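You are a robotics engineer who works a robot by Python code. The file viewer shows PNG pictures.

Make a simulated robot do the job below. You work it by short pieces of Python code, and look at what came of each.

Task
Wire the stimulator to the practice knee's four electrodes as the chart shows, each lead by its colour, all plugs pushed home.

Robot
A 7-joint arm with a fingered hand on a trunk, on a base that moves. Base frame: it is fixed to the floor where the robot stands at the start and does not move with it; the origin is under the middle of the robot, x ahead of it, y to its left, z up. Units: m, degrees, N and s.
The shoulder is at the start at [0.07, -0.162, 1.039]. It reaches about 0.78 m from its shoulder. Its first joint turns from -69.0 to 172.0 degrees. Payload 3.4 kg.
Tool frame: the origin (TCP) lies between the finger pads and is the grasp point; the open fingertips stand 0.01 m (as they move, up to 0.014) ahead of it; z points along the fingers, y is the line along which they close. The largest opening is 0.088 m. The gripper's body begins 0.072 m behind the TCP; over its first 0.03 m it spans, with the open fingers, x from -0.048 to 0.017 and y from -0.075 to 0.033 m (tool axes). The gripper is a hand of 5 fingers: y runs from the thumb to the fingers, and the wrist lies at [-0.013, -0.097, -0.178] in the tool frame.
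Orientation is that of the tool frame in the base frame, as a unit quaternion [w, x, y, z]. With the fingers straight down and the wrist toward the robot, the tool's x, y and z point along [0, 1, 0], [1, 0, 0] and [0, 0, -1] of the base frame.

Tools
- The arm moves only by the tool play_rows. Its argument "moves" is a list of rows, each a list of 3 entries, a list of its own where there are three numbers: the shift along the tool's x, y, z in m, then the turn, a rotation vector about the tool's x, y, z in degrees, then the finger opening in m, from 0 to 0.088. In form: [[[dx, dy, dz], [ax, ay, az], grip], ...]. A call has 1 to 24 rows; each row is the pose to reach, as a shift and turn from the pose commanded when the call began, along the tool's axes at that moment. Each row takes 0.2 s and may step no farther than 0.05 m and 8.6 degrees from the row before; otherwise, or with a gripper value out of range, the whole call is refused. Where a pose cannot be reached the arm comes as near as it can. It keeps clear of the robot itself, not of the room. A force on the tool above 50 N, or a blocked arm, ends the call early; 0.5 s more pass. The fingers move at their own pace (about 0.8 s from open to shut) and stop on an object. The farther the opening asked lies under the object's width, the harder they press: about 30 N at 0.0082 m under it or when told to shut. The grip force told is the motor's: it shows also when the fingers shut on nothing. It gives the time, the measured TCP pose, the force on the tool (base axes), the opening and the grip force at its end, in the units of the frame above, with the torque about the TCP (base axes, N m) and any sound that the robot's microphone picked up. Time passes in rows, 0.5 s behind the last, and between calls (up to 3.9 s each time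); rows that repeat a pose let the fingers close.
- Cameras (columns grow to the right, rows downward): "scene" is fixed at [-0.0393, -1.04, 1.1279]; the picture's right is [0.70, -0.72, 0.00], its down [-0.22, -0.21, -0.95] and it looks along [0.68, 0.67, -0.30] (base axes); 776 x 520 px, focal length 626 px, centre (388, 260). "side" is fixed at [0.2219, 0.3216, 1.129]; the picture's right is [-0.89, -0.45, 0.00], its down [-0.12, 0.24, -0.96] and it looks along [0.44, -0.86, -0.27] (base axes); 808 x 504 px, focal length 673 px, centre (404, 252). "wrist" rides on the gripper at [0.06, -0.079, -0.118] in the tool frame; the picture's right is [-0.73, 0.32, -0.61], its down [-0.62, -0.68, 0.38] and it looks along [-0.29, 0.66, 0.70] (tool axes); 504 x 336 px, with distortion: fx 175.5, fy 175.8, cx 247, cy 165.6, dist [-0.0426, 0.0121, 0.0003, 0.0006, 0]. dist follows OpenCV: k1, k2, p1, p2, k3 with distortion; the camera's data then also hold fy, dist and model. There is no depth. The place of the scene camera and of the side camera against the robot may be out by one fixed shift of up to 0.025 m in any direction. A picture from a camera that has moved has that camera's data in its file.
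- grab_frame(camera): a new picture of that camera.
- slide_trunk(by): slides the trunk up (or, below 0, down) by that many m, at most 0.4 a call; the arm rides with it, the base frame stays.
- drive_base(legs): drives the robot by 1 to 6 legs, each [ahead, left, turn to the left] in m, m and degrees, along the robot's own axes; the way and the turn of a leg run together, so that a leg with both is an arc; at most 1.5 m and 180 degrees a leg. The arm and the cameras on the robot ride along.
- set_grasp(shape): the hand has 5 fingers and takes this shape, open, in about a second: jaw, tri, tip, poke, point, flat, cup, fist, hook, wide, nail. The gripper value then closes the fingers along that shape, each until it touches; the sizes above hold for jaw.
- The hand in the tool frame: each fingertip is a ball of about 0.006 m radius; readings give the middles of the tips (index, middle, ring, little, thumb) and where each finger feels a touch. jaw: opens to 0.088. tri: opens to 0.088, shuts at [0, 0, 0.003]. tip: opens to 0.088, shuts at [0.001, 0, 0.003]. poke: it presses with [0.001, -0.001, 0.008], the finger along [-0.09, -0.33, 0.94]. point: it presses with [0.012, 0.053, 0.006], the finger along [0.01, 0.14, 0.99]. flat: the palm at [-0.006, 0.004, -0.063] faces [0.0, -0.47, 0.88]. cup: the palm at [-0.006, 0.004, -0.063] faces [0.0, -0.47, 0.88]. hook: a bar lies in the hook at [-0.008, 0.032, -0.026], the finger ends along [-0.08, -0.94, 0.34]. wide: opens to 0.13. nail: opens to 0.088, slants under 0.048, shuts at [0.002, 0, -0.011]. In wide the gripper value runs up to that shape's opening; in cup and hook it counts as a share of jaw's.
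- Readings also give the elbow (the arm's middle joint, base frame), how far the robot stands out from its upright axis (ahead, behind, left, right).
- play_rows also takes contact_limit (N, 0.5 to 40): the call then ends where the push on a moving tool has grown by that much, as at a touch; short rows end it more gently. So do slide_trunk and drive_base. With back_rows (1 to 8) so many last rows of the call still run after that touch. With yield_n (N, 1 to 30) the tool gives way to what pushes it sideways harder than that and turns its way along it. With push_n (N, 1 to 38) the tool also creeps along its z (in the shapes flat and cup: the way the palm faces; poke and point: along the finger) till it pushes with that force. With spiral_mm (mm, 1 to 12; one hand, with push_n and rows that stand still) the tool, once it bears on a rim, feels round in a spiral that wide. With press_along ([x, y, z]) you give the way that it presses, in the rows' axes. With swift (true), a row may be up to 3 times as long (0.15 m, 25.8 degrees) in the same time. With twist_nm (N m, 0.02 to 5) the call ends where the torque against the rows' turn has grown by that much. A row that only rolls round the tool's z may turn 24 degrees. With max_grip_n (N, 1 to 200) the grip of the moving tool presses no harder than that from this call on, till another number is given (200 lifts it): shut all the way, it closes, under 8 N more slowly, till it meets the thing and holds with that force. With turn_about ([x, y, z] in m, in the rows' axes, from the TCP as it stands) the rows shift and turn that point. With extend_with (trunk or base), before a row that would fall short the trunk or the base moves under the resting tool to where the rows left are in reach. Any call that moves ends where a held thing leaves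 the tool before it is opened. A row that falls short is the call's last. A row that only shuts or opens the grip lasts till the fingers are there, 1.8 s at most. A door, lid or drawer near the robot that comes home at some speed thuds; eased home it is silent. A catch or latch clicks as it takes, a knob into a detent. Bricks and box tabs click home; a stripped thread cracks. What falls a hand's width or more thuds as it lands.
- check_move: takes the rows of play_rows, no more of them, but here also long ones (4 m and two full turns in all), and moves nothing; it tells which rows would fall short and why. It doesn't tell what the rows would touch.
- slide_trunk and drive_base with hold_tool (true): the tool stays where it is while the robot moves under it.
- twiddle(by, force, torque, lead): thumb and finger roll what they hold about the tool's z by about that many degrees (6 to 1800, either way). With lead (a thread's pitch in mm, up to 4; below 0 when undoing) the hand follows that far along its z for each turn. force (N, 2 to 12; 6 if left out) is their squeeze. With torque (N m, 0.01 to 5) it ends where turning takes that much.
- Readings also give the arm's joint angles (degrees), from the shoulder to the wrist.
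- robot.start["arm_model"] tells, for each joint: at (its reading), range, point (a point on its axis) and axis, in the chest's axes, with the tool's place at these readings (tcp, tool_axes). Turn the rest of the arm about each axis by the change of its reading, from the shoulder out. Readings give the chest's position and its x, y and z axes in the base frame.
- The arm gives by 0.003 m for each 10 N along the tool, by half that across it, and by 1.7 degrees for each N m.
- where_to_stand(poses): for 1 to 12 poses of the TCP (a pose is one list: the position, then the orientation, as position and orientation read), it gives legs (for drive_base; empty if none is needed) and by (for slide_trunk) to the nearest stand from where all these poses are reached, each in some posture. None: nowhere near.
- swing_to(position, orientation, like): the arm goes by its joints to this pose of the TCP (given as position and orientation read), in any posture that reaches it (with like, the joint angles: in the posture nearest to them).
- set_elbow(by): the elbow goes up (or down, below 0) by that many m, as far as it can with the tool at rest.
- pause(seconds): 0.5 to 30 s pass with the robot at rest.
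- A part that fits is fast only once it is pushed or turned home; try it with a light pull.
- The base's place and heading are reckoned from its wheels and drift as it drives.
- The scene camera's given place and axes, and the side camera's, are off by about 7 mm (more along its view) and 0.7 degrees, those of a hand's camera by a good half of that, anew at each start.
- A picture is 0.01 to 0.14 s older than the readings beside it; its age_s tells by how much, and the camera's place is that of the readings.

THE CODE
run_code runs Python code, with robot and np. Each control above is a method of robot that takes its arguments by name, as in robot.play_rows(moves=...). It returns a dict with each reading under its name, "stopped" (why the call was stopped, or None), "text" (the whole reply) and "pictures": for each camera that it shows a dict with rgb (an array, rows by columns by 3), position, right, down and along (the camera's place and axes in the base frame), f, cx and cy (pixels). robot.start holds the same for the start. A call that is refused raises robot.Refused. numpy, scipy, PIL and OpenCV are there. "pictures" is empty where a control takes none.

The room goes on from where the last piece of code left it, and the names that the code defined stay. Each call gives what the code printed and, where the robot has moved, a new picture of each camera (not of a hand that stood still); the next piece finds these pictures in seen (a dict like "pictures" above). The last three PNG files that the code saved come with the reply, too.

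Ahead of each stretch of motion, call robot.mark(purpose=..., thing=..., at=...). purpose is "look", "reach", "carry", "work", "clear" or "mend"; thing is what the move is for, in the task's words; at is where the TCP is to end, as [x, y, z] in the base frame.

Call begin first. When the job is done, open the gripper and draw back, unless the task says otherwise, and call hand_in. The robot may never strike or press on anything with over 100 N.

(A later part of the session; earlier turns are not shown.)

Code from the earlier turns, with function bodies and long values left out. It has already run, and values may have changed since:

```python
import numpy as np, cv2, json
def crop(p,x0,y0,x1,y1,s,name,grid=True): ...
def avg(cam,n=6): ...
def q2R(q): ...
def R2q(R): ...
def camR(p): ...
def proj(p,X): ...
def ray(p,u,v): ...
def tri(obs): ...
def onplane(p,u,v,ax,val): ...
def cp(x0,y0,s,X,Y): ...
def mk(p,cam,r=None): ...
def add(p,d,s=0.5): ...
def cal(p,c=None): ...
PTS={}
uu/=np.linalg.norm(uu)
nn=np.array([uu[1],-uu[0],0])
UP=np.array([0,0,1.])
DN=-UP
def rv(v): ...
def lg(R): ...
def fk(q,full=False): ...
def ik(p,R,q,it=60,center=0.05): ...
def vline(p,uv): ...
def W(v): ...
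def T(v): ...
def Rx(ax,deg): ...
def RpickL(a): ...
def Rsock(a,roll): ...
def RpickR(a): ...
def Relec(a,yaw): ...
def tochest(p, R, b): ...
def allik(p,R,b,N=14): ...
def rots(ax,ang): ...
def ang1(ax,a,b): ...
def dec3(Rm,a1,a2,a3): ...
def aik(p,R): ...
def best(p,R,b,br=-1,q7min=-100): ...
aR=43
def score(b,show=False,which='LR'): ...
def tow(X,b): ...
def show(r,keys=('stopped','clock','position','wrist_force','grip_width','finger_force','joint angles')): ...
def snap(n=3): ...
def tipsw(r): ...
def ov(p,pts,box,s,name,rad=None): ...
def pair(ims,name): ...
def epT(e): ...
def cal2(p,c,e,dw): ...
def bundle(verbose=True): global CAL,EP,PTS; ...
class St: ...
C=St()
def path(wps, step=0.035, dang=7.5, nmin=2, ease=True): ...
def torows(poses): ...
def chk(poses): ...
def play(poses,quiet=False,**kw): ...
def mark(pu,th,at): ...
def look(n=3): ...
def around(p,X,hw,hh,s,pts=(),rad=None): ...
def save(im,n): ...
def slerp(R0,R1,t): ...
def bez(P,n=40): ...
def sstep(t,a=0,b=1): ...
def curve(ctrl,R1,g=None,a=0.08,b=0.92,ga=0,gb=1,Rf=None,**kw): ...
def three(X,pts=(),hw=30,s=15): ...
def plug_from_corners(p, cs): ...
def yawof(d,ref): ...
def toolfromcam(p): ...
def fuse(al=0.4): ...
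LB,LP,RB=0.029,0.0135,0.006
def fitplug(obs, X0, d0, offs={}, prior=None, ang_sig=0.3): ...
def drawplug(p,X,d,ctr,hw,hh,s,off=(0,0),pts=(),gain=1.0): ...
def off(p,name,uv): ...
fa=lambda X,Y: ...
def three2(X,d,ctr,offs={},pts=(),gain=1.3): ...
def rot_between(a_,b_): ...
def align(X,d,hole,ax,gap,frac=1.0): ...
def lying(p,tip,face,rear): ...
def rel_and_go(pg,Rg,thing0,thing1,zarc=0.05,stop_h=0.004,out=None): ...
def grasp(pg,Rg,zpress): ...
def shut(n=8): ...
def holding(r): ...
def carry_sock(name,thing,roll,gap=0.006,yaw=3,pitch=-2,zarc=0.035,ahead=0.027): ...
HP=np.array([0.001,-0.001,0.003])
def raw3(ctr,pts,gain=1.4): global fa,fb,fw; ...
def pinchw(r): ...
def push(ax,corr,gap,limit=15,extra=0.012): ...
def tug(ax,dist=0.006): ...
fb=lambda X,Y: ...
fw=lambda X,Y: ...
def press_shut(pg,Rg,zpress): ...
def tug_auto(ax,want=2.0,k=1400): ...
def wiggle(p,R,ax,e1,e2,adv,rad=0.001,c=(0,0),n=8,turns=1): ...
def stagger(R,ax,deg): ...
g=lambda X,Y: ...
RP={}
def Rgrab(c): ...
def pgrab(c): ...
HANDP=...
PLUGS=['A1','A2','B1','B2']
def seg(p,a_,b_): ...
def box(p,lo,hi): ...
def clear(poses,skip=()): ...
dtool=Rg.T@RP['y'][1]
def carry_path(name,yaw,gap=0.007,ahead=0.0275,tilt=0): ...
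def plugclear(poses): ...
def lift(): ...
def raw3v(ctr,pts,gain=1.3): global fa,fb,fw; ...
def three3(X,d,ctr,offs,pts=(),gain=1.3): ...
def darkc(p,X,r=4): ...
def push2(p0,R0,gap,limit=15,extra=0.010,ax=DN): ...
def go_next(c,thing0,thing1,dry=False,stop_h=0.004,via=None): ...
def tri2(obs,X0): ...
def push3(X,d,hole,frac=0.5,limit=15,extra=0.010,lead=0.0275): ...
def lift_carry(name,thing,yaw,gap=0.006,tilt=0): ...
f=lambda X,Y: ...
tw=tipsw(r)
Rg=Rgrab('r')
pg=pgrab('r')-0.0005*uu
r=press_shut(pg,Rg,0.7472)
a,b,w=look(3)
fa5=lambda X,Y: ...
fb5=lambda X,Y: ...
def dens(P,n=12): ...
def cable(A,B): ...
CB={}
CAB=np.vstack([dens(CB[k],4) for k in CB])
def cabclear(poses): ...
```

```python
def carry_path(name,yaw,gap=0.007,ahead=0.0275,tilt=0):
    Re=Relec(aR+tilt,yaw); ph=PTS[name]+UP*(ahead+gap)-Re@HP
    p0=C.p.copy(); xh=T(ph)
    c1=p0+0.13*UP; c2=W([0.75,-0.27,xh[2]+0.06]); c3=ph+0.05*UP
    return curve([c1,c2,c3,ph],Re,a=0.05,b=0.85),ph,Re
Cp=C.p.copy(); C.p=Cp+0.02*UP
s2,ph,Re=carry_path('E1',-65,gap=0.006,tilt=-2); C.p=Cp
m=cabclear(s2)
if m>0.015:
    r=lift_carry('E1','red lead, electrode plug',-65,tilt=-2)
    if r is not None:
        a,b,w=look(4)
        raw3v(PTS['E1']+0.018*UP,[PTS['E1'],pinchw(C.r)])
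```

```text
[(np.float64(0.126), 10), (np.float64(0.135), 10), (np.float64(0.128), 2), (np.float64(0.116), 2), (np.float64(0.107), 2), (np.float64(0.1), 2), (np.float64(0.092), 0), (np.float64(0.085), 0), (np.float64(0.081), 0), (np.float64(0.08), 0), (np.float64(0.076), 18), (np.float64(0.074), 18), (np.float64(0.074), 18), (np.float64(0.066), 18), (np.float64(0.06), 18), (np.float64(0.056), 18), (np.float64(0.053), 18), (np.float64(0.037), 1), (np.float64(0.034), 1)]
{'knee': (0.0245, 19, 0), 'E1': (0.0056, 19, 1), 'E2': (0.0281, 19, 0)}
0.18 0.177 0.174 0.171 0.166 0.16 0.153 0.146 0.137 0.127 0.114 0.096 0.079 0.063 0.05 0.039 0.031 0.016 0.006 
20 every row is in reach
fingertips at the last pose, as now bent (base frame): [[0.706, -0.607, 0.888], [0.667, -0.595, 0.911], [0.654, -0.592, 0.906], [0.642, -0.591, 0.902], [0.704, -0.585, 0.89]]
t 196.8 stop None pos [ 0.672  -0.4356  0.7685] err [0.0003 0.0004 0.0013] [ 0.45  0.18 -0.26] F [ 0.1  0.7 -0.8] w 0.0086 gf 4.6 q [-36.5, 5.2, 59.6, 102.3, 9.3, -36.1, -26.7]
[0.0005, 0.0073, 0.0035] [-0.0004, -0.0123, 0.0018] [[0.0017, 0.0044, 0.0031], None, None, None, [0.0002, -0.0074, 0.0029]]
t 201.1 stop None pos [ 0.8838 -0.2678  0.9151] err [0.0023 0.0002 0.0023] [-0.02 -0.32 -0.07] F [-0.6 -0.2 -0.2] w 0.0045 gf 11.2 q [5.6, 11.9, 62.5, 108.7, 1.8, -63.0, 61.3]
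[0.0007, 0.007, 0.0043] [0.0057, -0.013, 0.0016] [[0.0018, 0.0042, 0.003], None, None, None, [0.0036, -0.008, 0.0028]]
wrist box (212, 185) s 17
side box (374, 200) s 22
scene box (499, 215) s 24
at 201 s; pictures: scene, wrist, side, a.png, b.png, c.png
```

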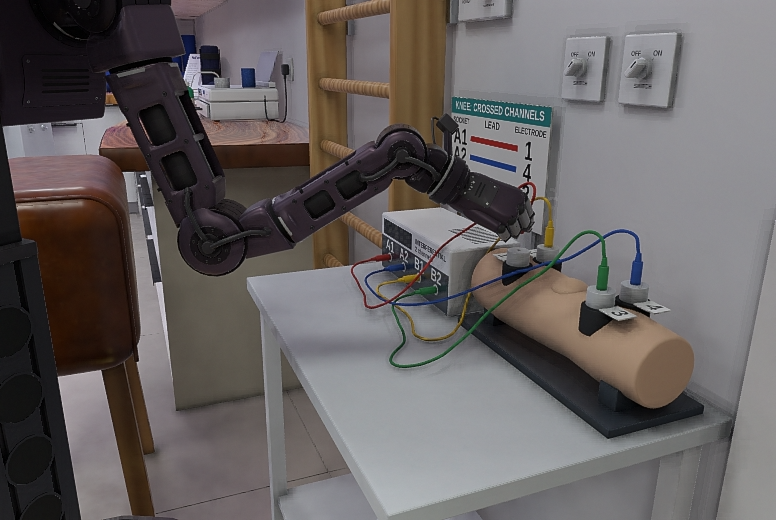

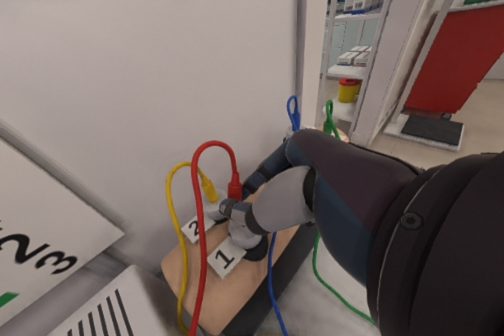

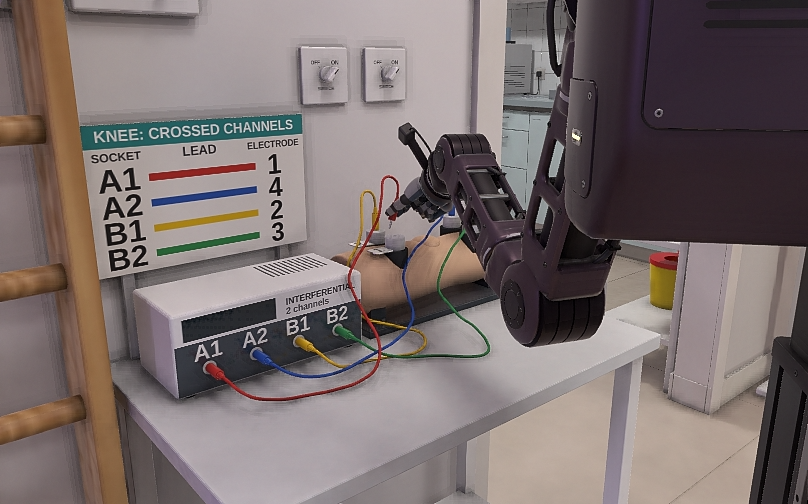

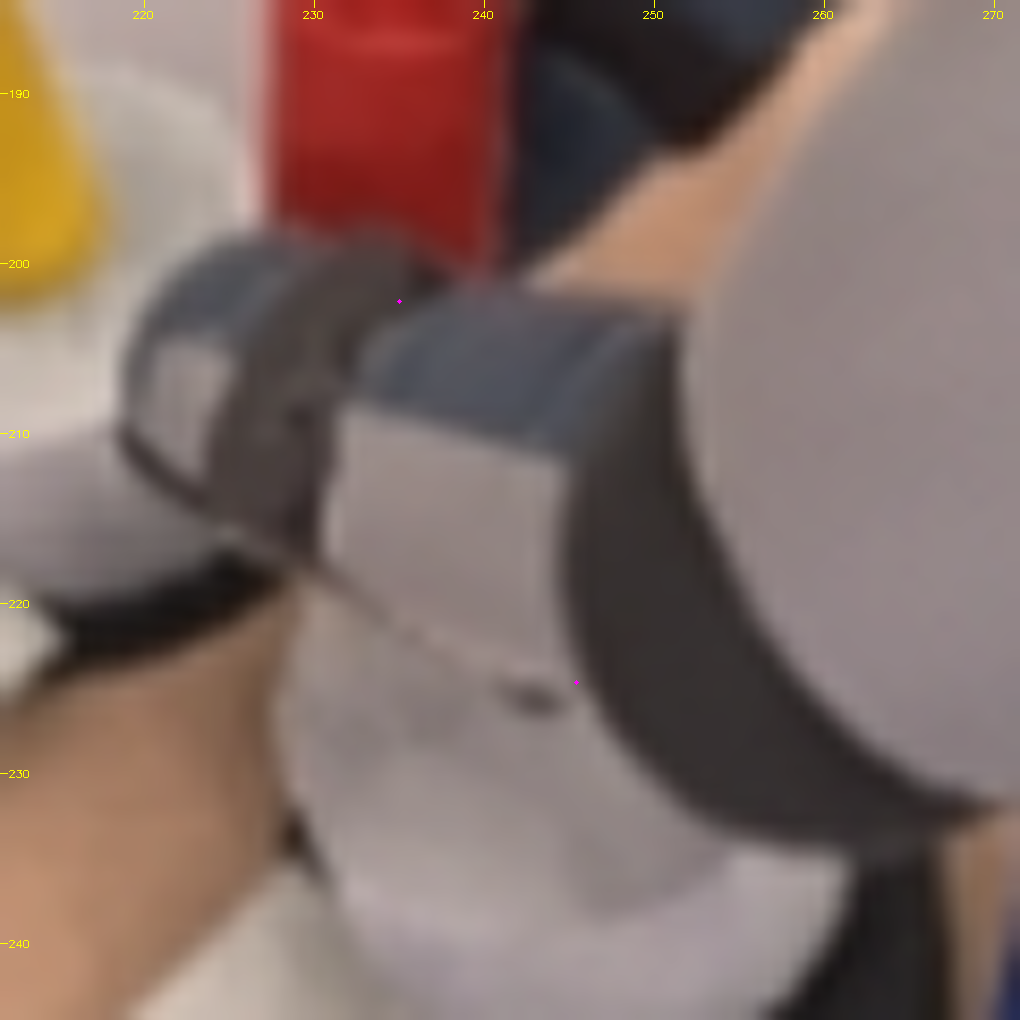

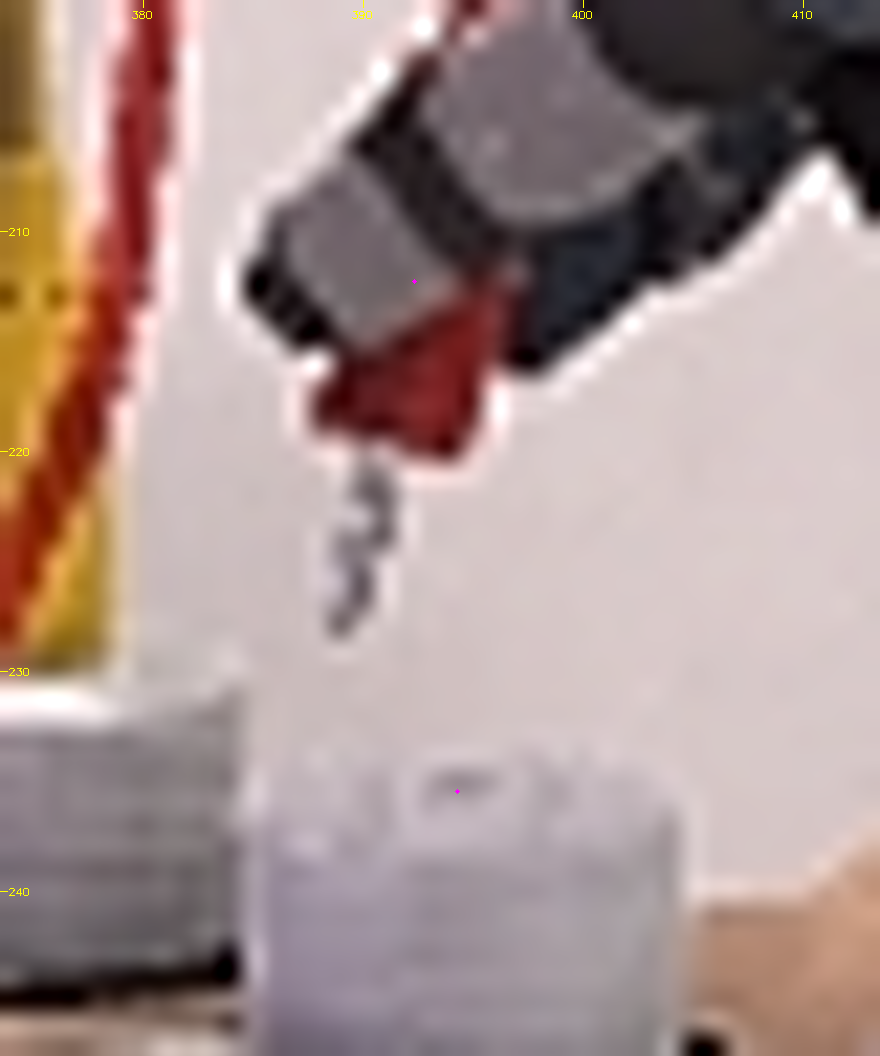

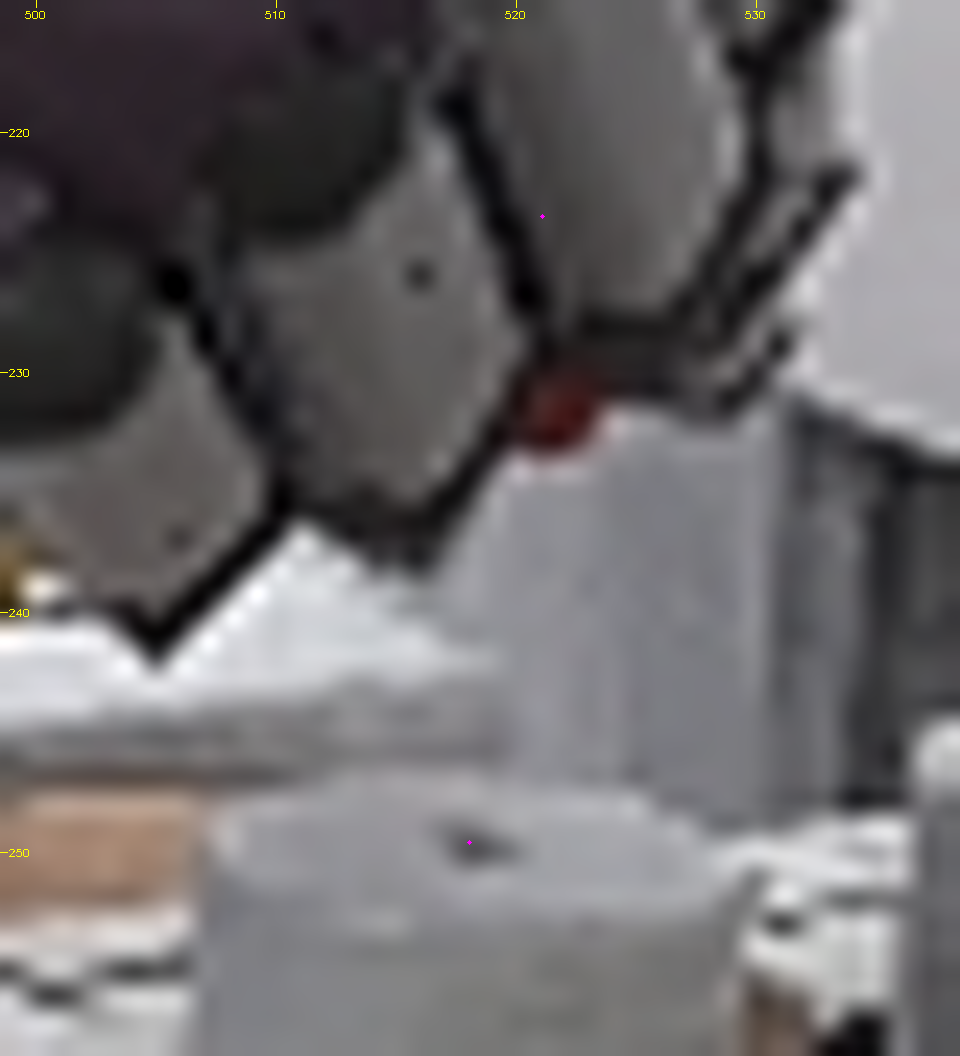

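```python
offs={'wrist':off(w,'E1',fw(535,688)),'side':off(b,'E1',fb(461,788)),'scene':off(a,'E1',fa(477,846))}; print(offs)
obs=[(b,LP,fb(337,635),0.4),(b,0,fb(384,446),0.4),(b,'edge',fb(508,320),0.5),(b,'edge',fb(312,400),0.5),
     (a,'edge',fa(598,420),0.7),
     (w,-LB,fw(395,-45),0.9),(w,'edge',fw(268,30),0.6),(w,'edge',fw(262,200),0.6),(w,'edge',fw(520,30),0.6),(w,'edge',fw(497,260),0.6)]
X,d=fitplug(obs,PTS['E1']+0.023*UP,DN,offs)
print('tip-hole',T(X+LP*d-PTS['E1']),'d',T(d),np.degrees(np.arccos(-d[2])),'pinch-face',T(pinchw(C.r)-X))
print('tool frame', C.R.T@(X-C.p), C.R.T@d, 'pinch',C.R.T@(X-0.014*d-C.p))
three3(X,d,PTS['E1']+0.027*UP,offs)
```

```text
{'wrist': array([-2.4386,  0.3335]), 'side': array([ 0.1893, -0.1336]), 'scene': array([0.3137, 0.1847])}
res [-0.1 -0.9  0.3  0.2 -0.3  0.1 -0.6  0.1  1.   0.2 -0.   0.6  0.1] sig [0.0006 0.001  0.0005 0.0991 0.0766]
tip-hole [0.0005 0.0109 0.0135] d [-0.1456  0.4598 -0.876 ] 28.836101361146174 pinch-face [ 0.0004 -0.0032  0.0118]
tool frame [-0.0034 -0.0045  0.0115] [-0.621  -0.479   0.6204] pinch [0.0053 0.0022 0.0028]
wrist box (209, 173) s 14
side box (374, 193) s 20
scene box (499, 207) s 20
at 201 s; pictures: a.png, b.png, c.png
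```

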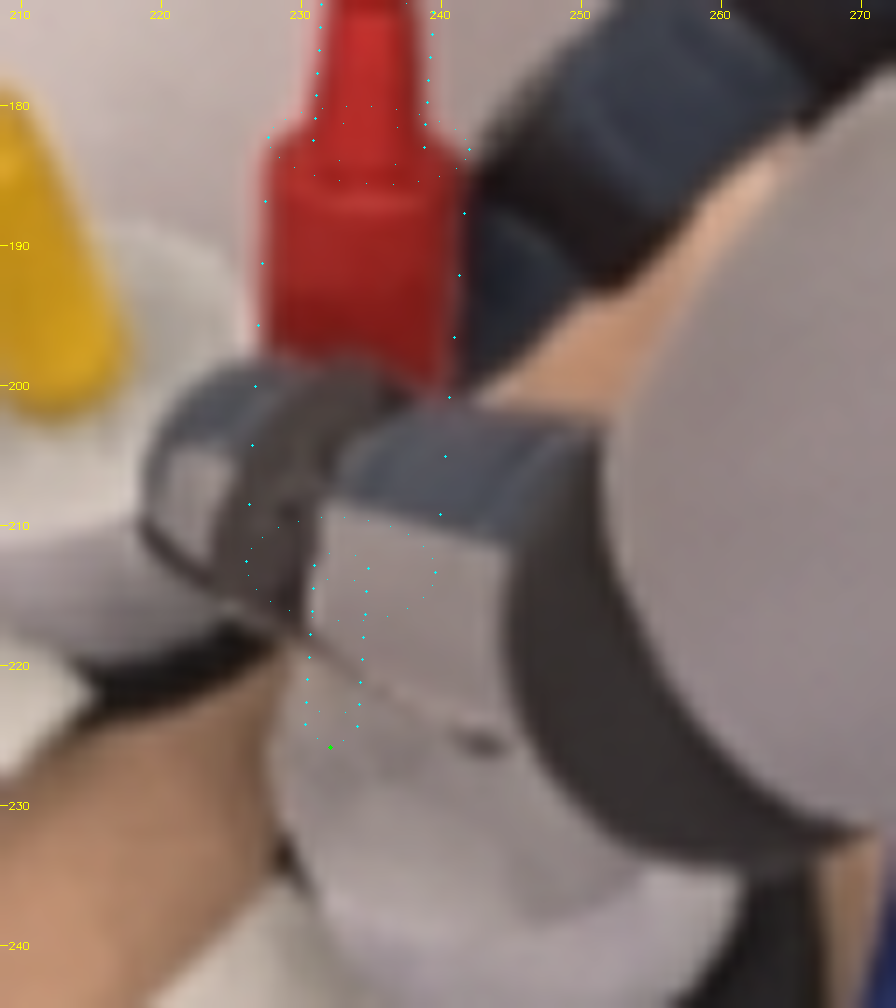

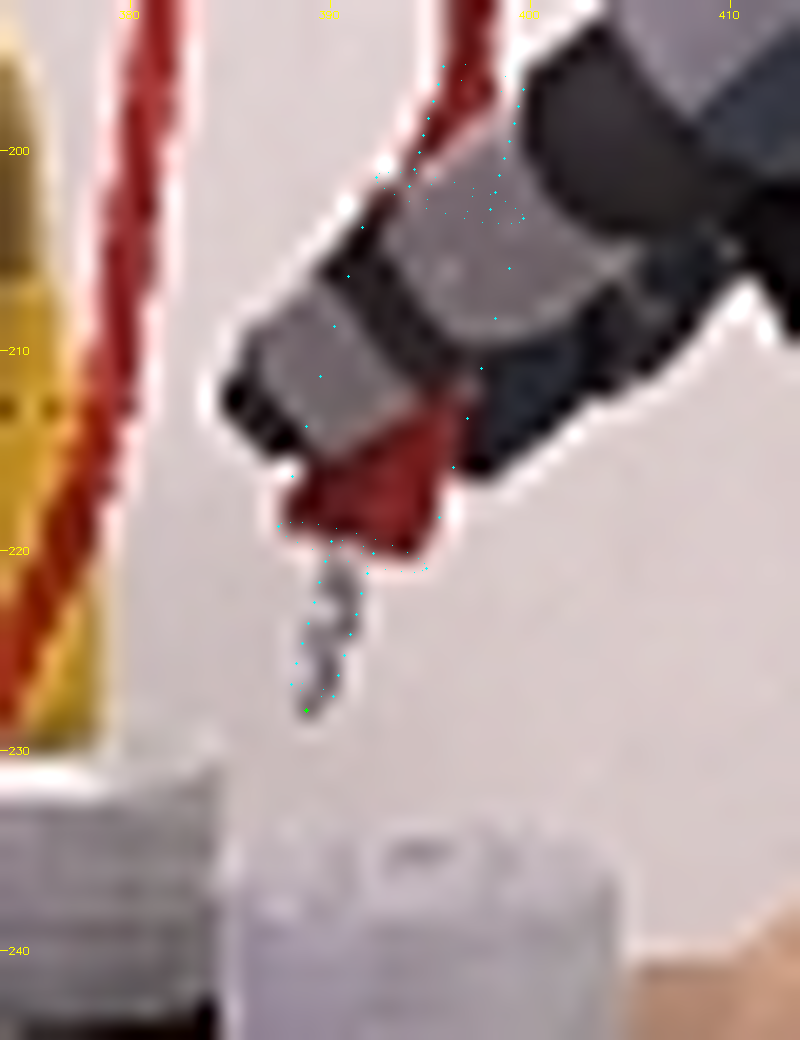

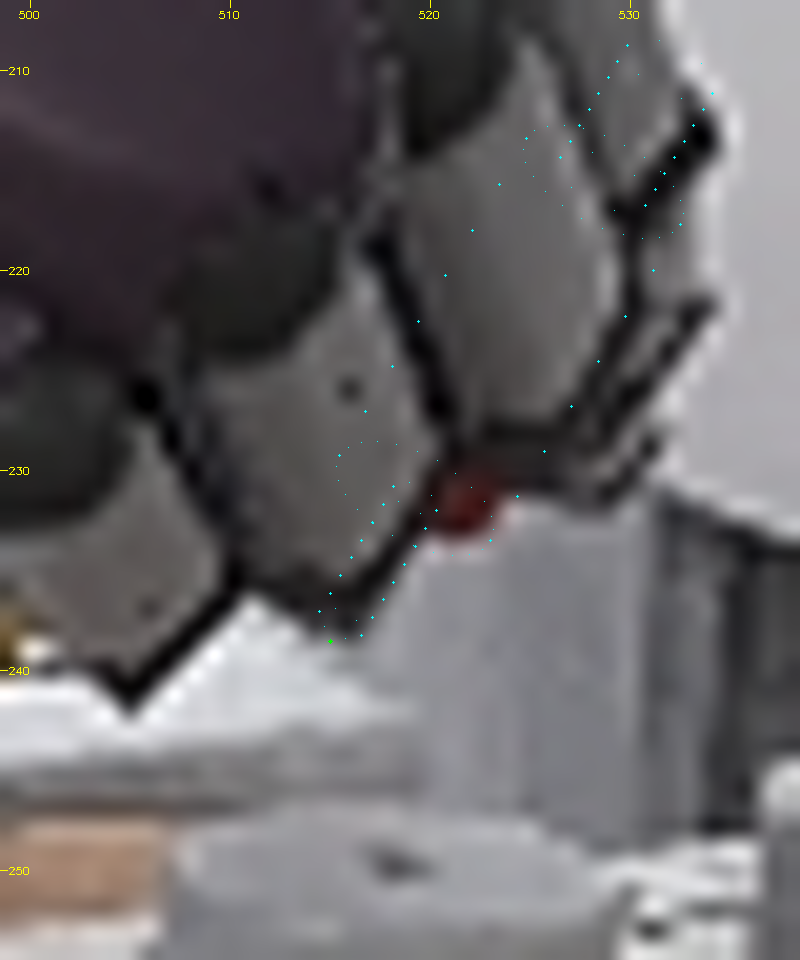

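```python
dr=np.array([-0.75,-0.06,0.655]); dr/=np.linalg.norm(dr); d2=C.R@dr; X2=C.p+C.R@np.array([0.0023,0.0002,0.0028])+0.014*d2
p1,R1=align(X2,d2,PTS['E1'],DN,0.003); print(T(p1-C.p),np.degrees(lg(R1@C.R.T)))
mark('carry','red lead, electrode plug',p1)
r=play(path([(p1,R1,0.0)],nmin=3,ease=False,dang=4)); print(r['fingertips'][0],r['fingertips'][4],r.get('touch'))
a,b,w=look(4)
raw3v(PTS['E1']+0.022*UP,[PTS['E1']])
```

```text
[-0.0018  0.0007 -0.0048] [-3.4057  0.1281 -0.    ]
t 203.2 stop None pos [ 0.8809 -0.2686  0.9098] err [ 0.0005 -0.0014  0.0011] [ 0.05  0.29 -0.1 ] F [-0.5 -0.  -0.2] w 0.0038 gf 11.0 q [4.8, 10.4, 61.7, 108.8, -0.5, -59.5, 60.7]
[0.0003, 0.008, 0.0039] [0.0003, -0.0107, 0.0038] [[0.0005, 0.0043, 0.0041], None, None, None, [0.0005, -0.0071, 0.003]]
wrist box (209, 176) s 17
side box (374, 198) s 22
scene box (499, 212) s 24
at 203 s; pictures: scene, wrist, side, a.png, b.png, c.png
```

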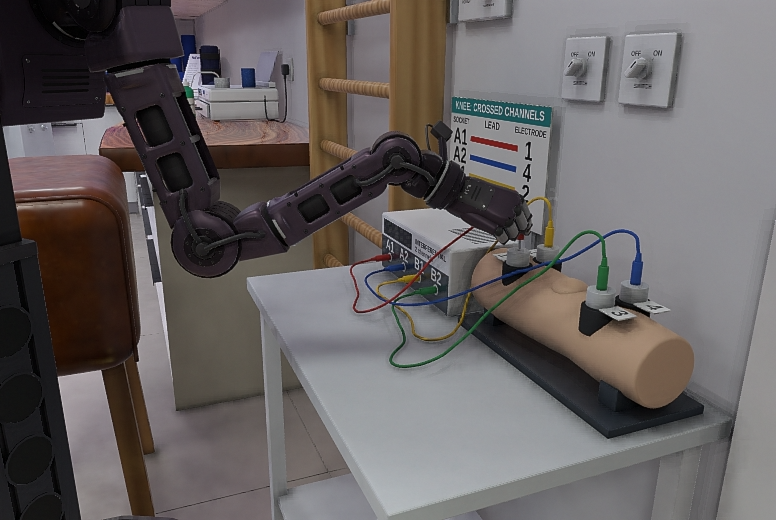

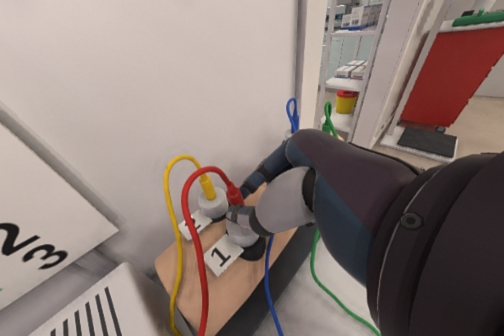

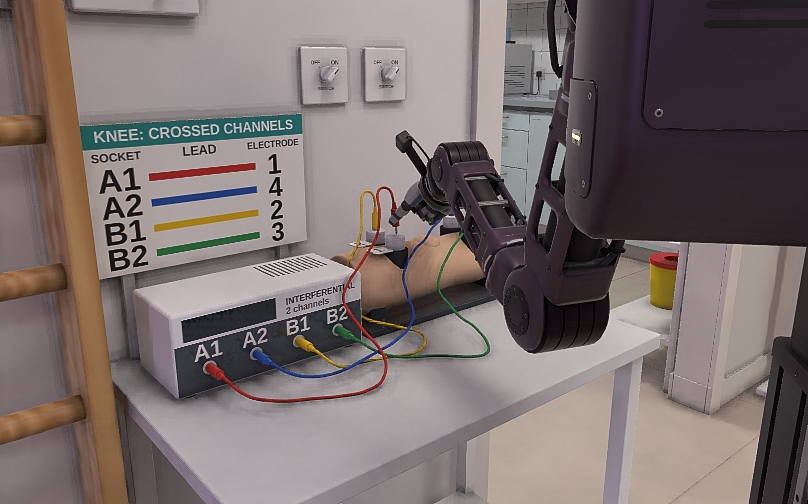

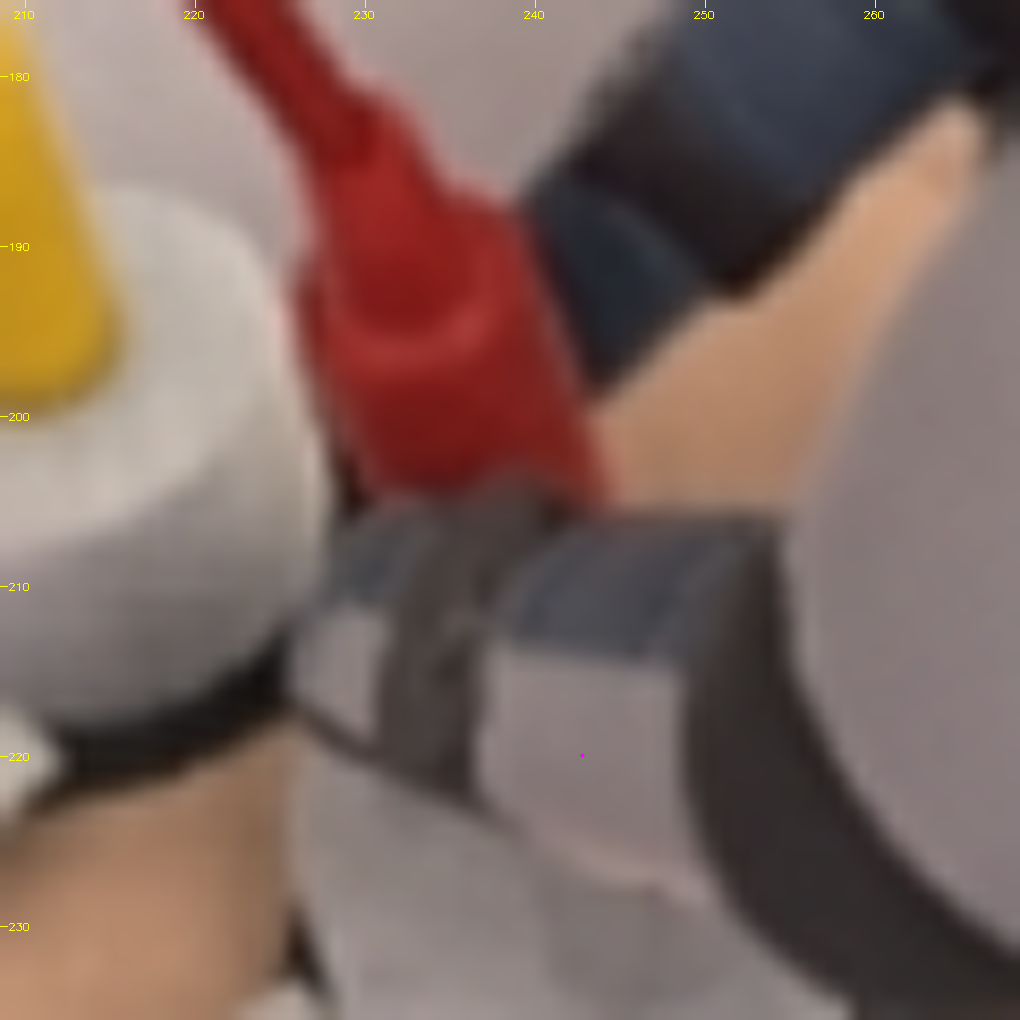

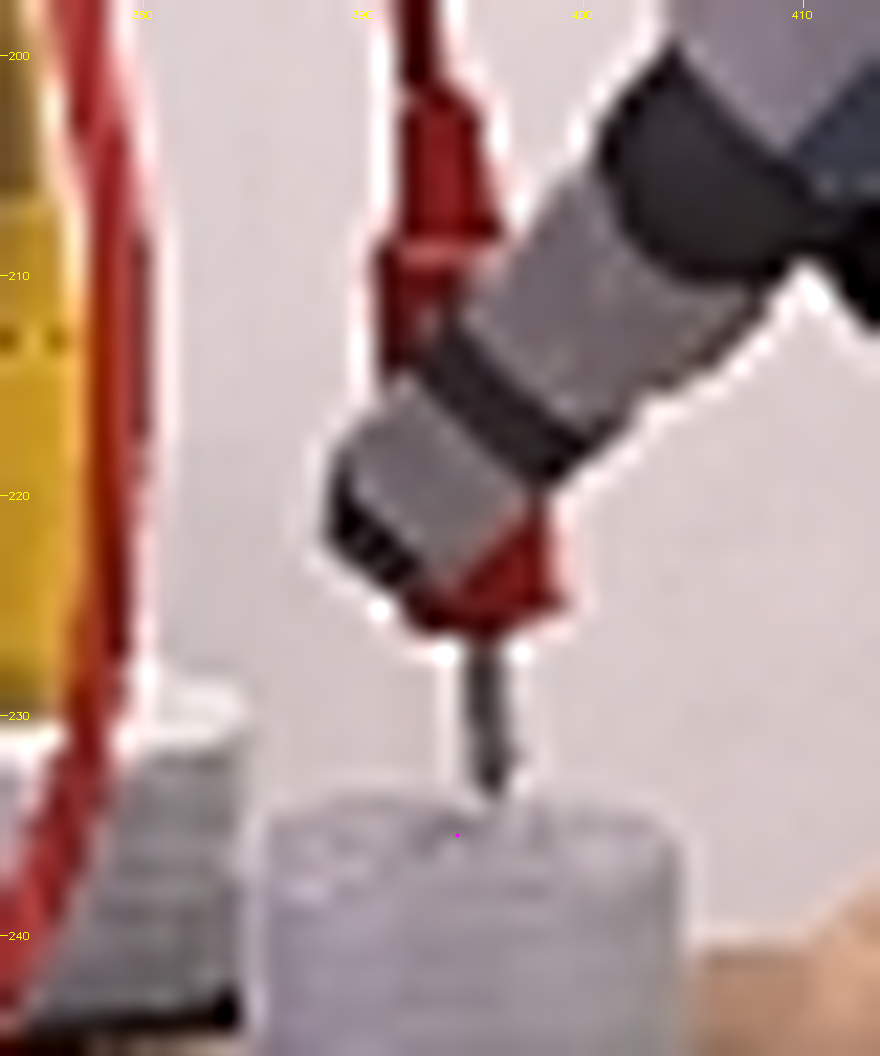

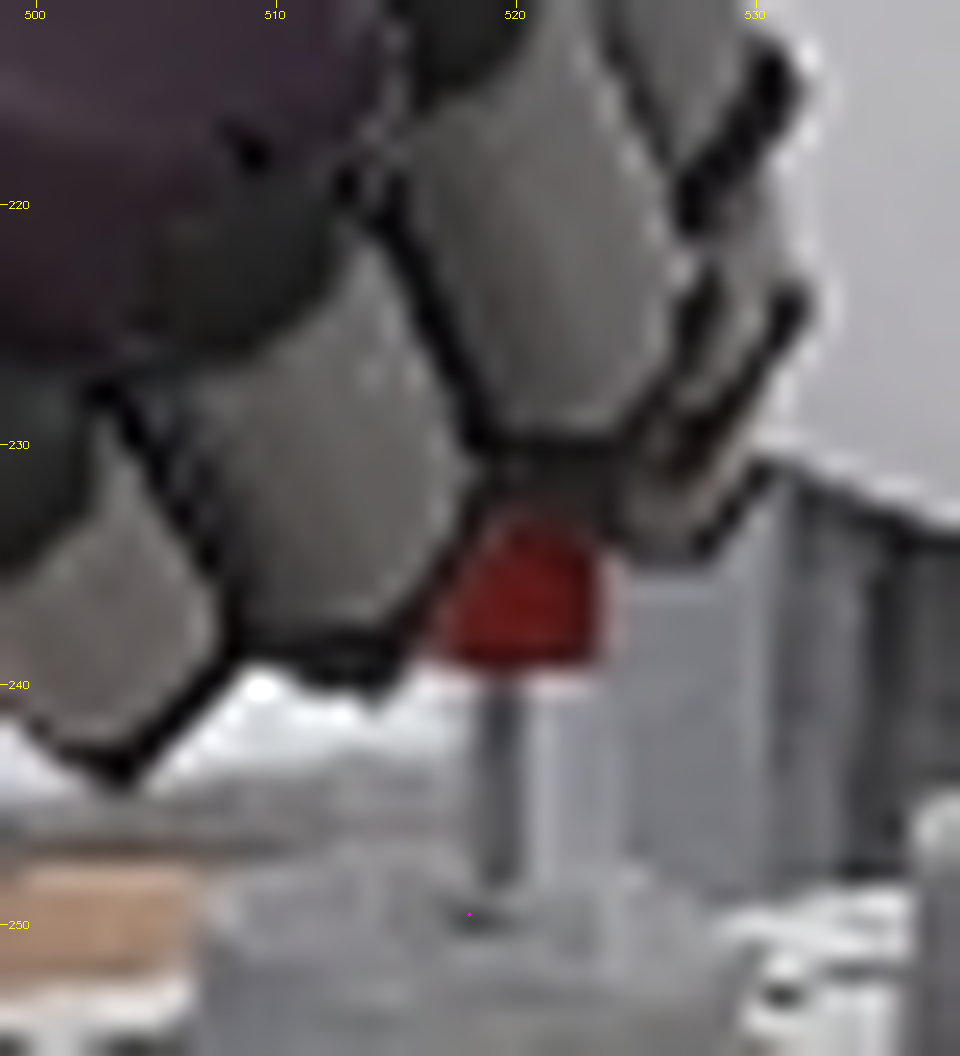

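```python
obs=[(b,LP,fb(493,797),0.3),(b,0,fb(482,618),0.3),(b,-LB,fb(450,245),0.5),(b,'line',fb(439,140),0.4),
     (a,LP,fa(498,888),0.4),(a,0,fa(504,660),0.3),(a,'edge',fa(606,610),0.5),
     (w,-LB,fw(412,283),1.0),(w,'edge',fw(315,380),1.0),(w,'edge',fw(368,490),1.0),(w,'edge',fw(545,280),1.0),(w,'edge',fw(610,495),1.0)]
offs['wrist']=np.array([-1.2,1.2])
X,d=fitplug(obs,PTS['E1']+0.016*UP,DN,offs)
print('tip-hole',T(X+LP*d-PTS['E1']),'d',T(d),np.degrees(np.arccos(-d[2])),'pinch-face',T(pinchw(C.r)-X))
print('tool frame', C.R.T@(X-C.p), C.R.T@d)
three3(X,d,PTS['E1']+0.022*UP,offs)
```

```text
res [ 0.  -0.2 -0.5 -0.1 -0.3 -1.5  0.2  0.3  0.5 -0.5  0.7  0.   0.   0.2  0.  -0.1  0.  -0.6] sig [0.0003 0.0003 0.0002 0.0227 0.0161]
tip-hole [-0.0003 -0.0027  0.0023] d [ 0.0146 -0.1082 -0.994 ] 6.2711308036123405 pinch-face [-0.0001  0.0009  0.0139]
tool frame [-0.0095  0.0002  0.0118] [-0.7734  0.0443  0.6324]
wrist box (207, 170) s 14
side box (374, 196) s 20
scene box (499, 210) s 20
at 203 s; pictures: a.png, b.png, c.png
```

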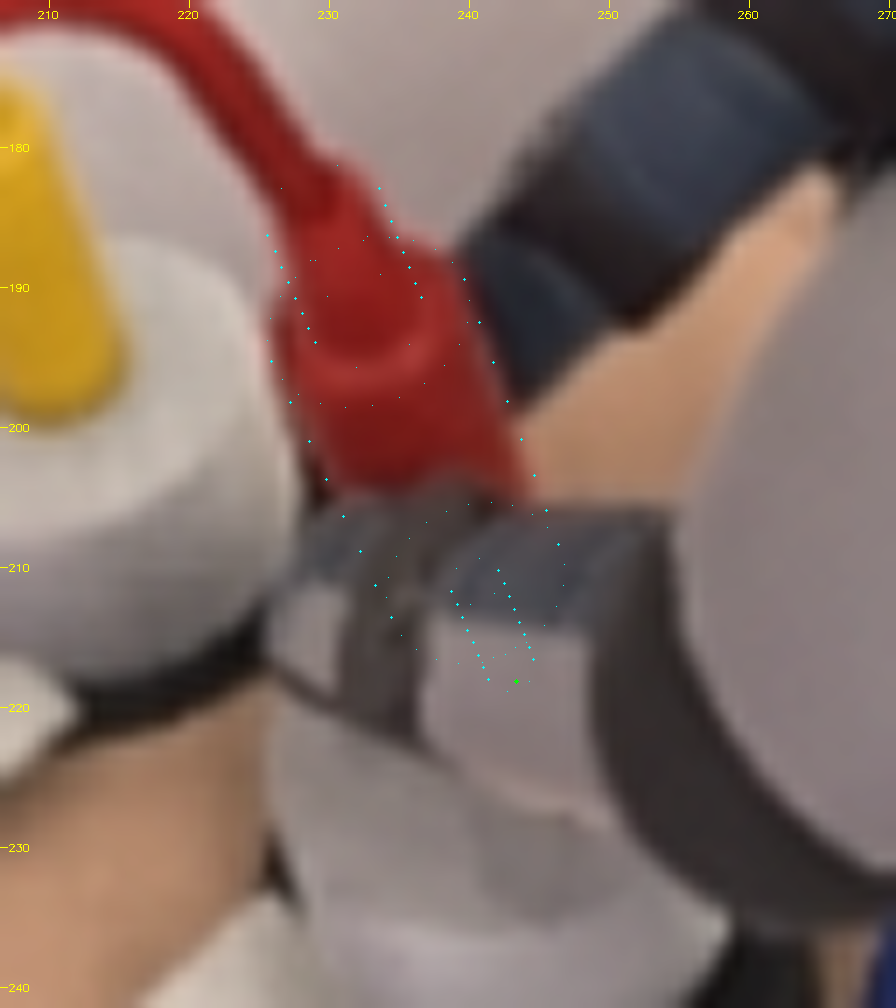

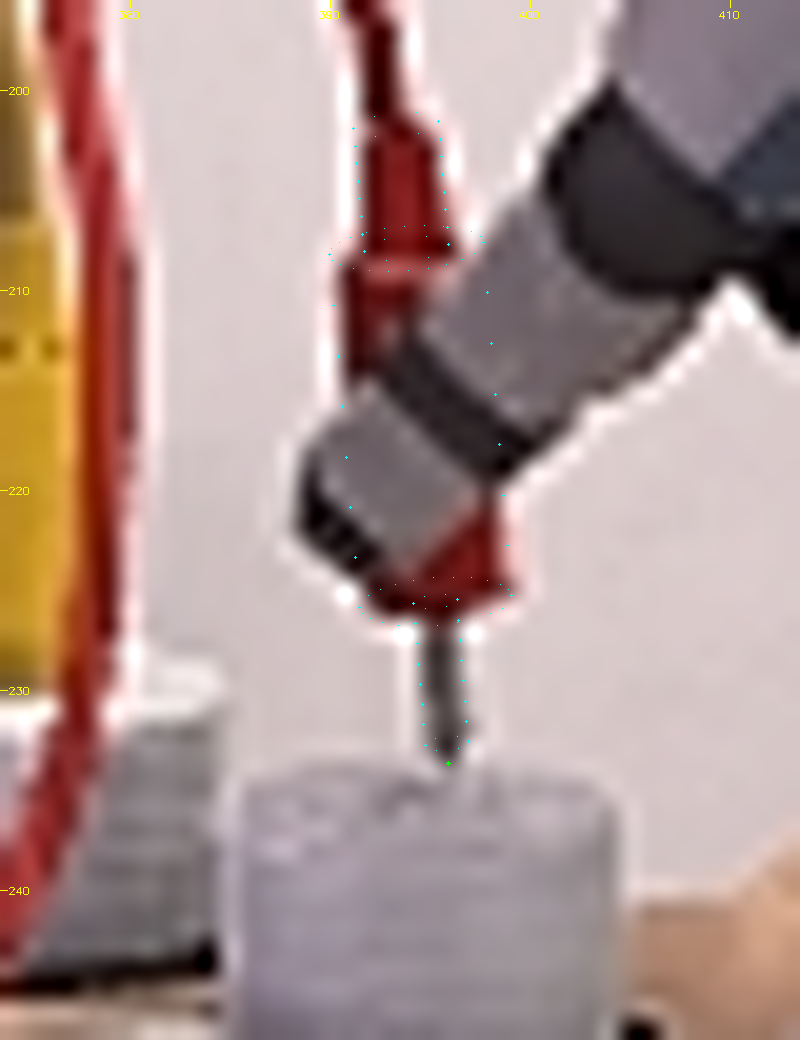

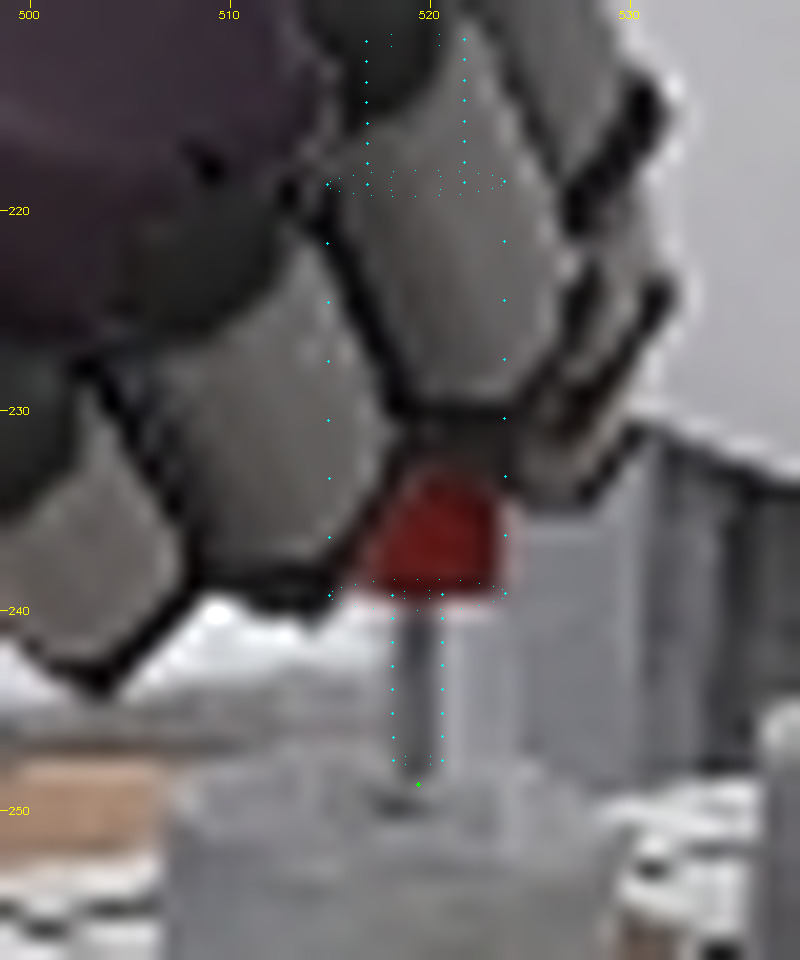

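```python
mark('work','red lead, electrode plug',C.p+0.016*DN)
r=push3(X,d,PTS['E1'],frac=0.6)
a,b,w=look(4)
raw3v(PTS['E1']+0.014*UP,[PTS['E1']])
```

```text
t 206.0 stop None pos [ 0.8803 -0.2674  0.8892] err [-0.0008  0.0001  0.0058] [ 0.05 -0.62  0.02] F [-1.5  1.3 12.5] w 0.0028 gf 24.4 q [4.6, 9.8, 63.1, 105.2, 2.8, -56.4, 61.0]
heard snap travel 0.019579769753981457 expected 0.015830607987915732 [0.0001, 0.0063, 0.0044] [0.0024, -0.0096, 0.0032] [[0.0012, 0.0053, 0.0038], None, None, None, [0.0021, -0.0073, 0.0038]]
wrist box (207, 170) s 17
side box (374, 203) s 22
scene box (499, 218) s 24
at 206 s; pictures: scene, wrist, side, a.png, b.png, c.png
```

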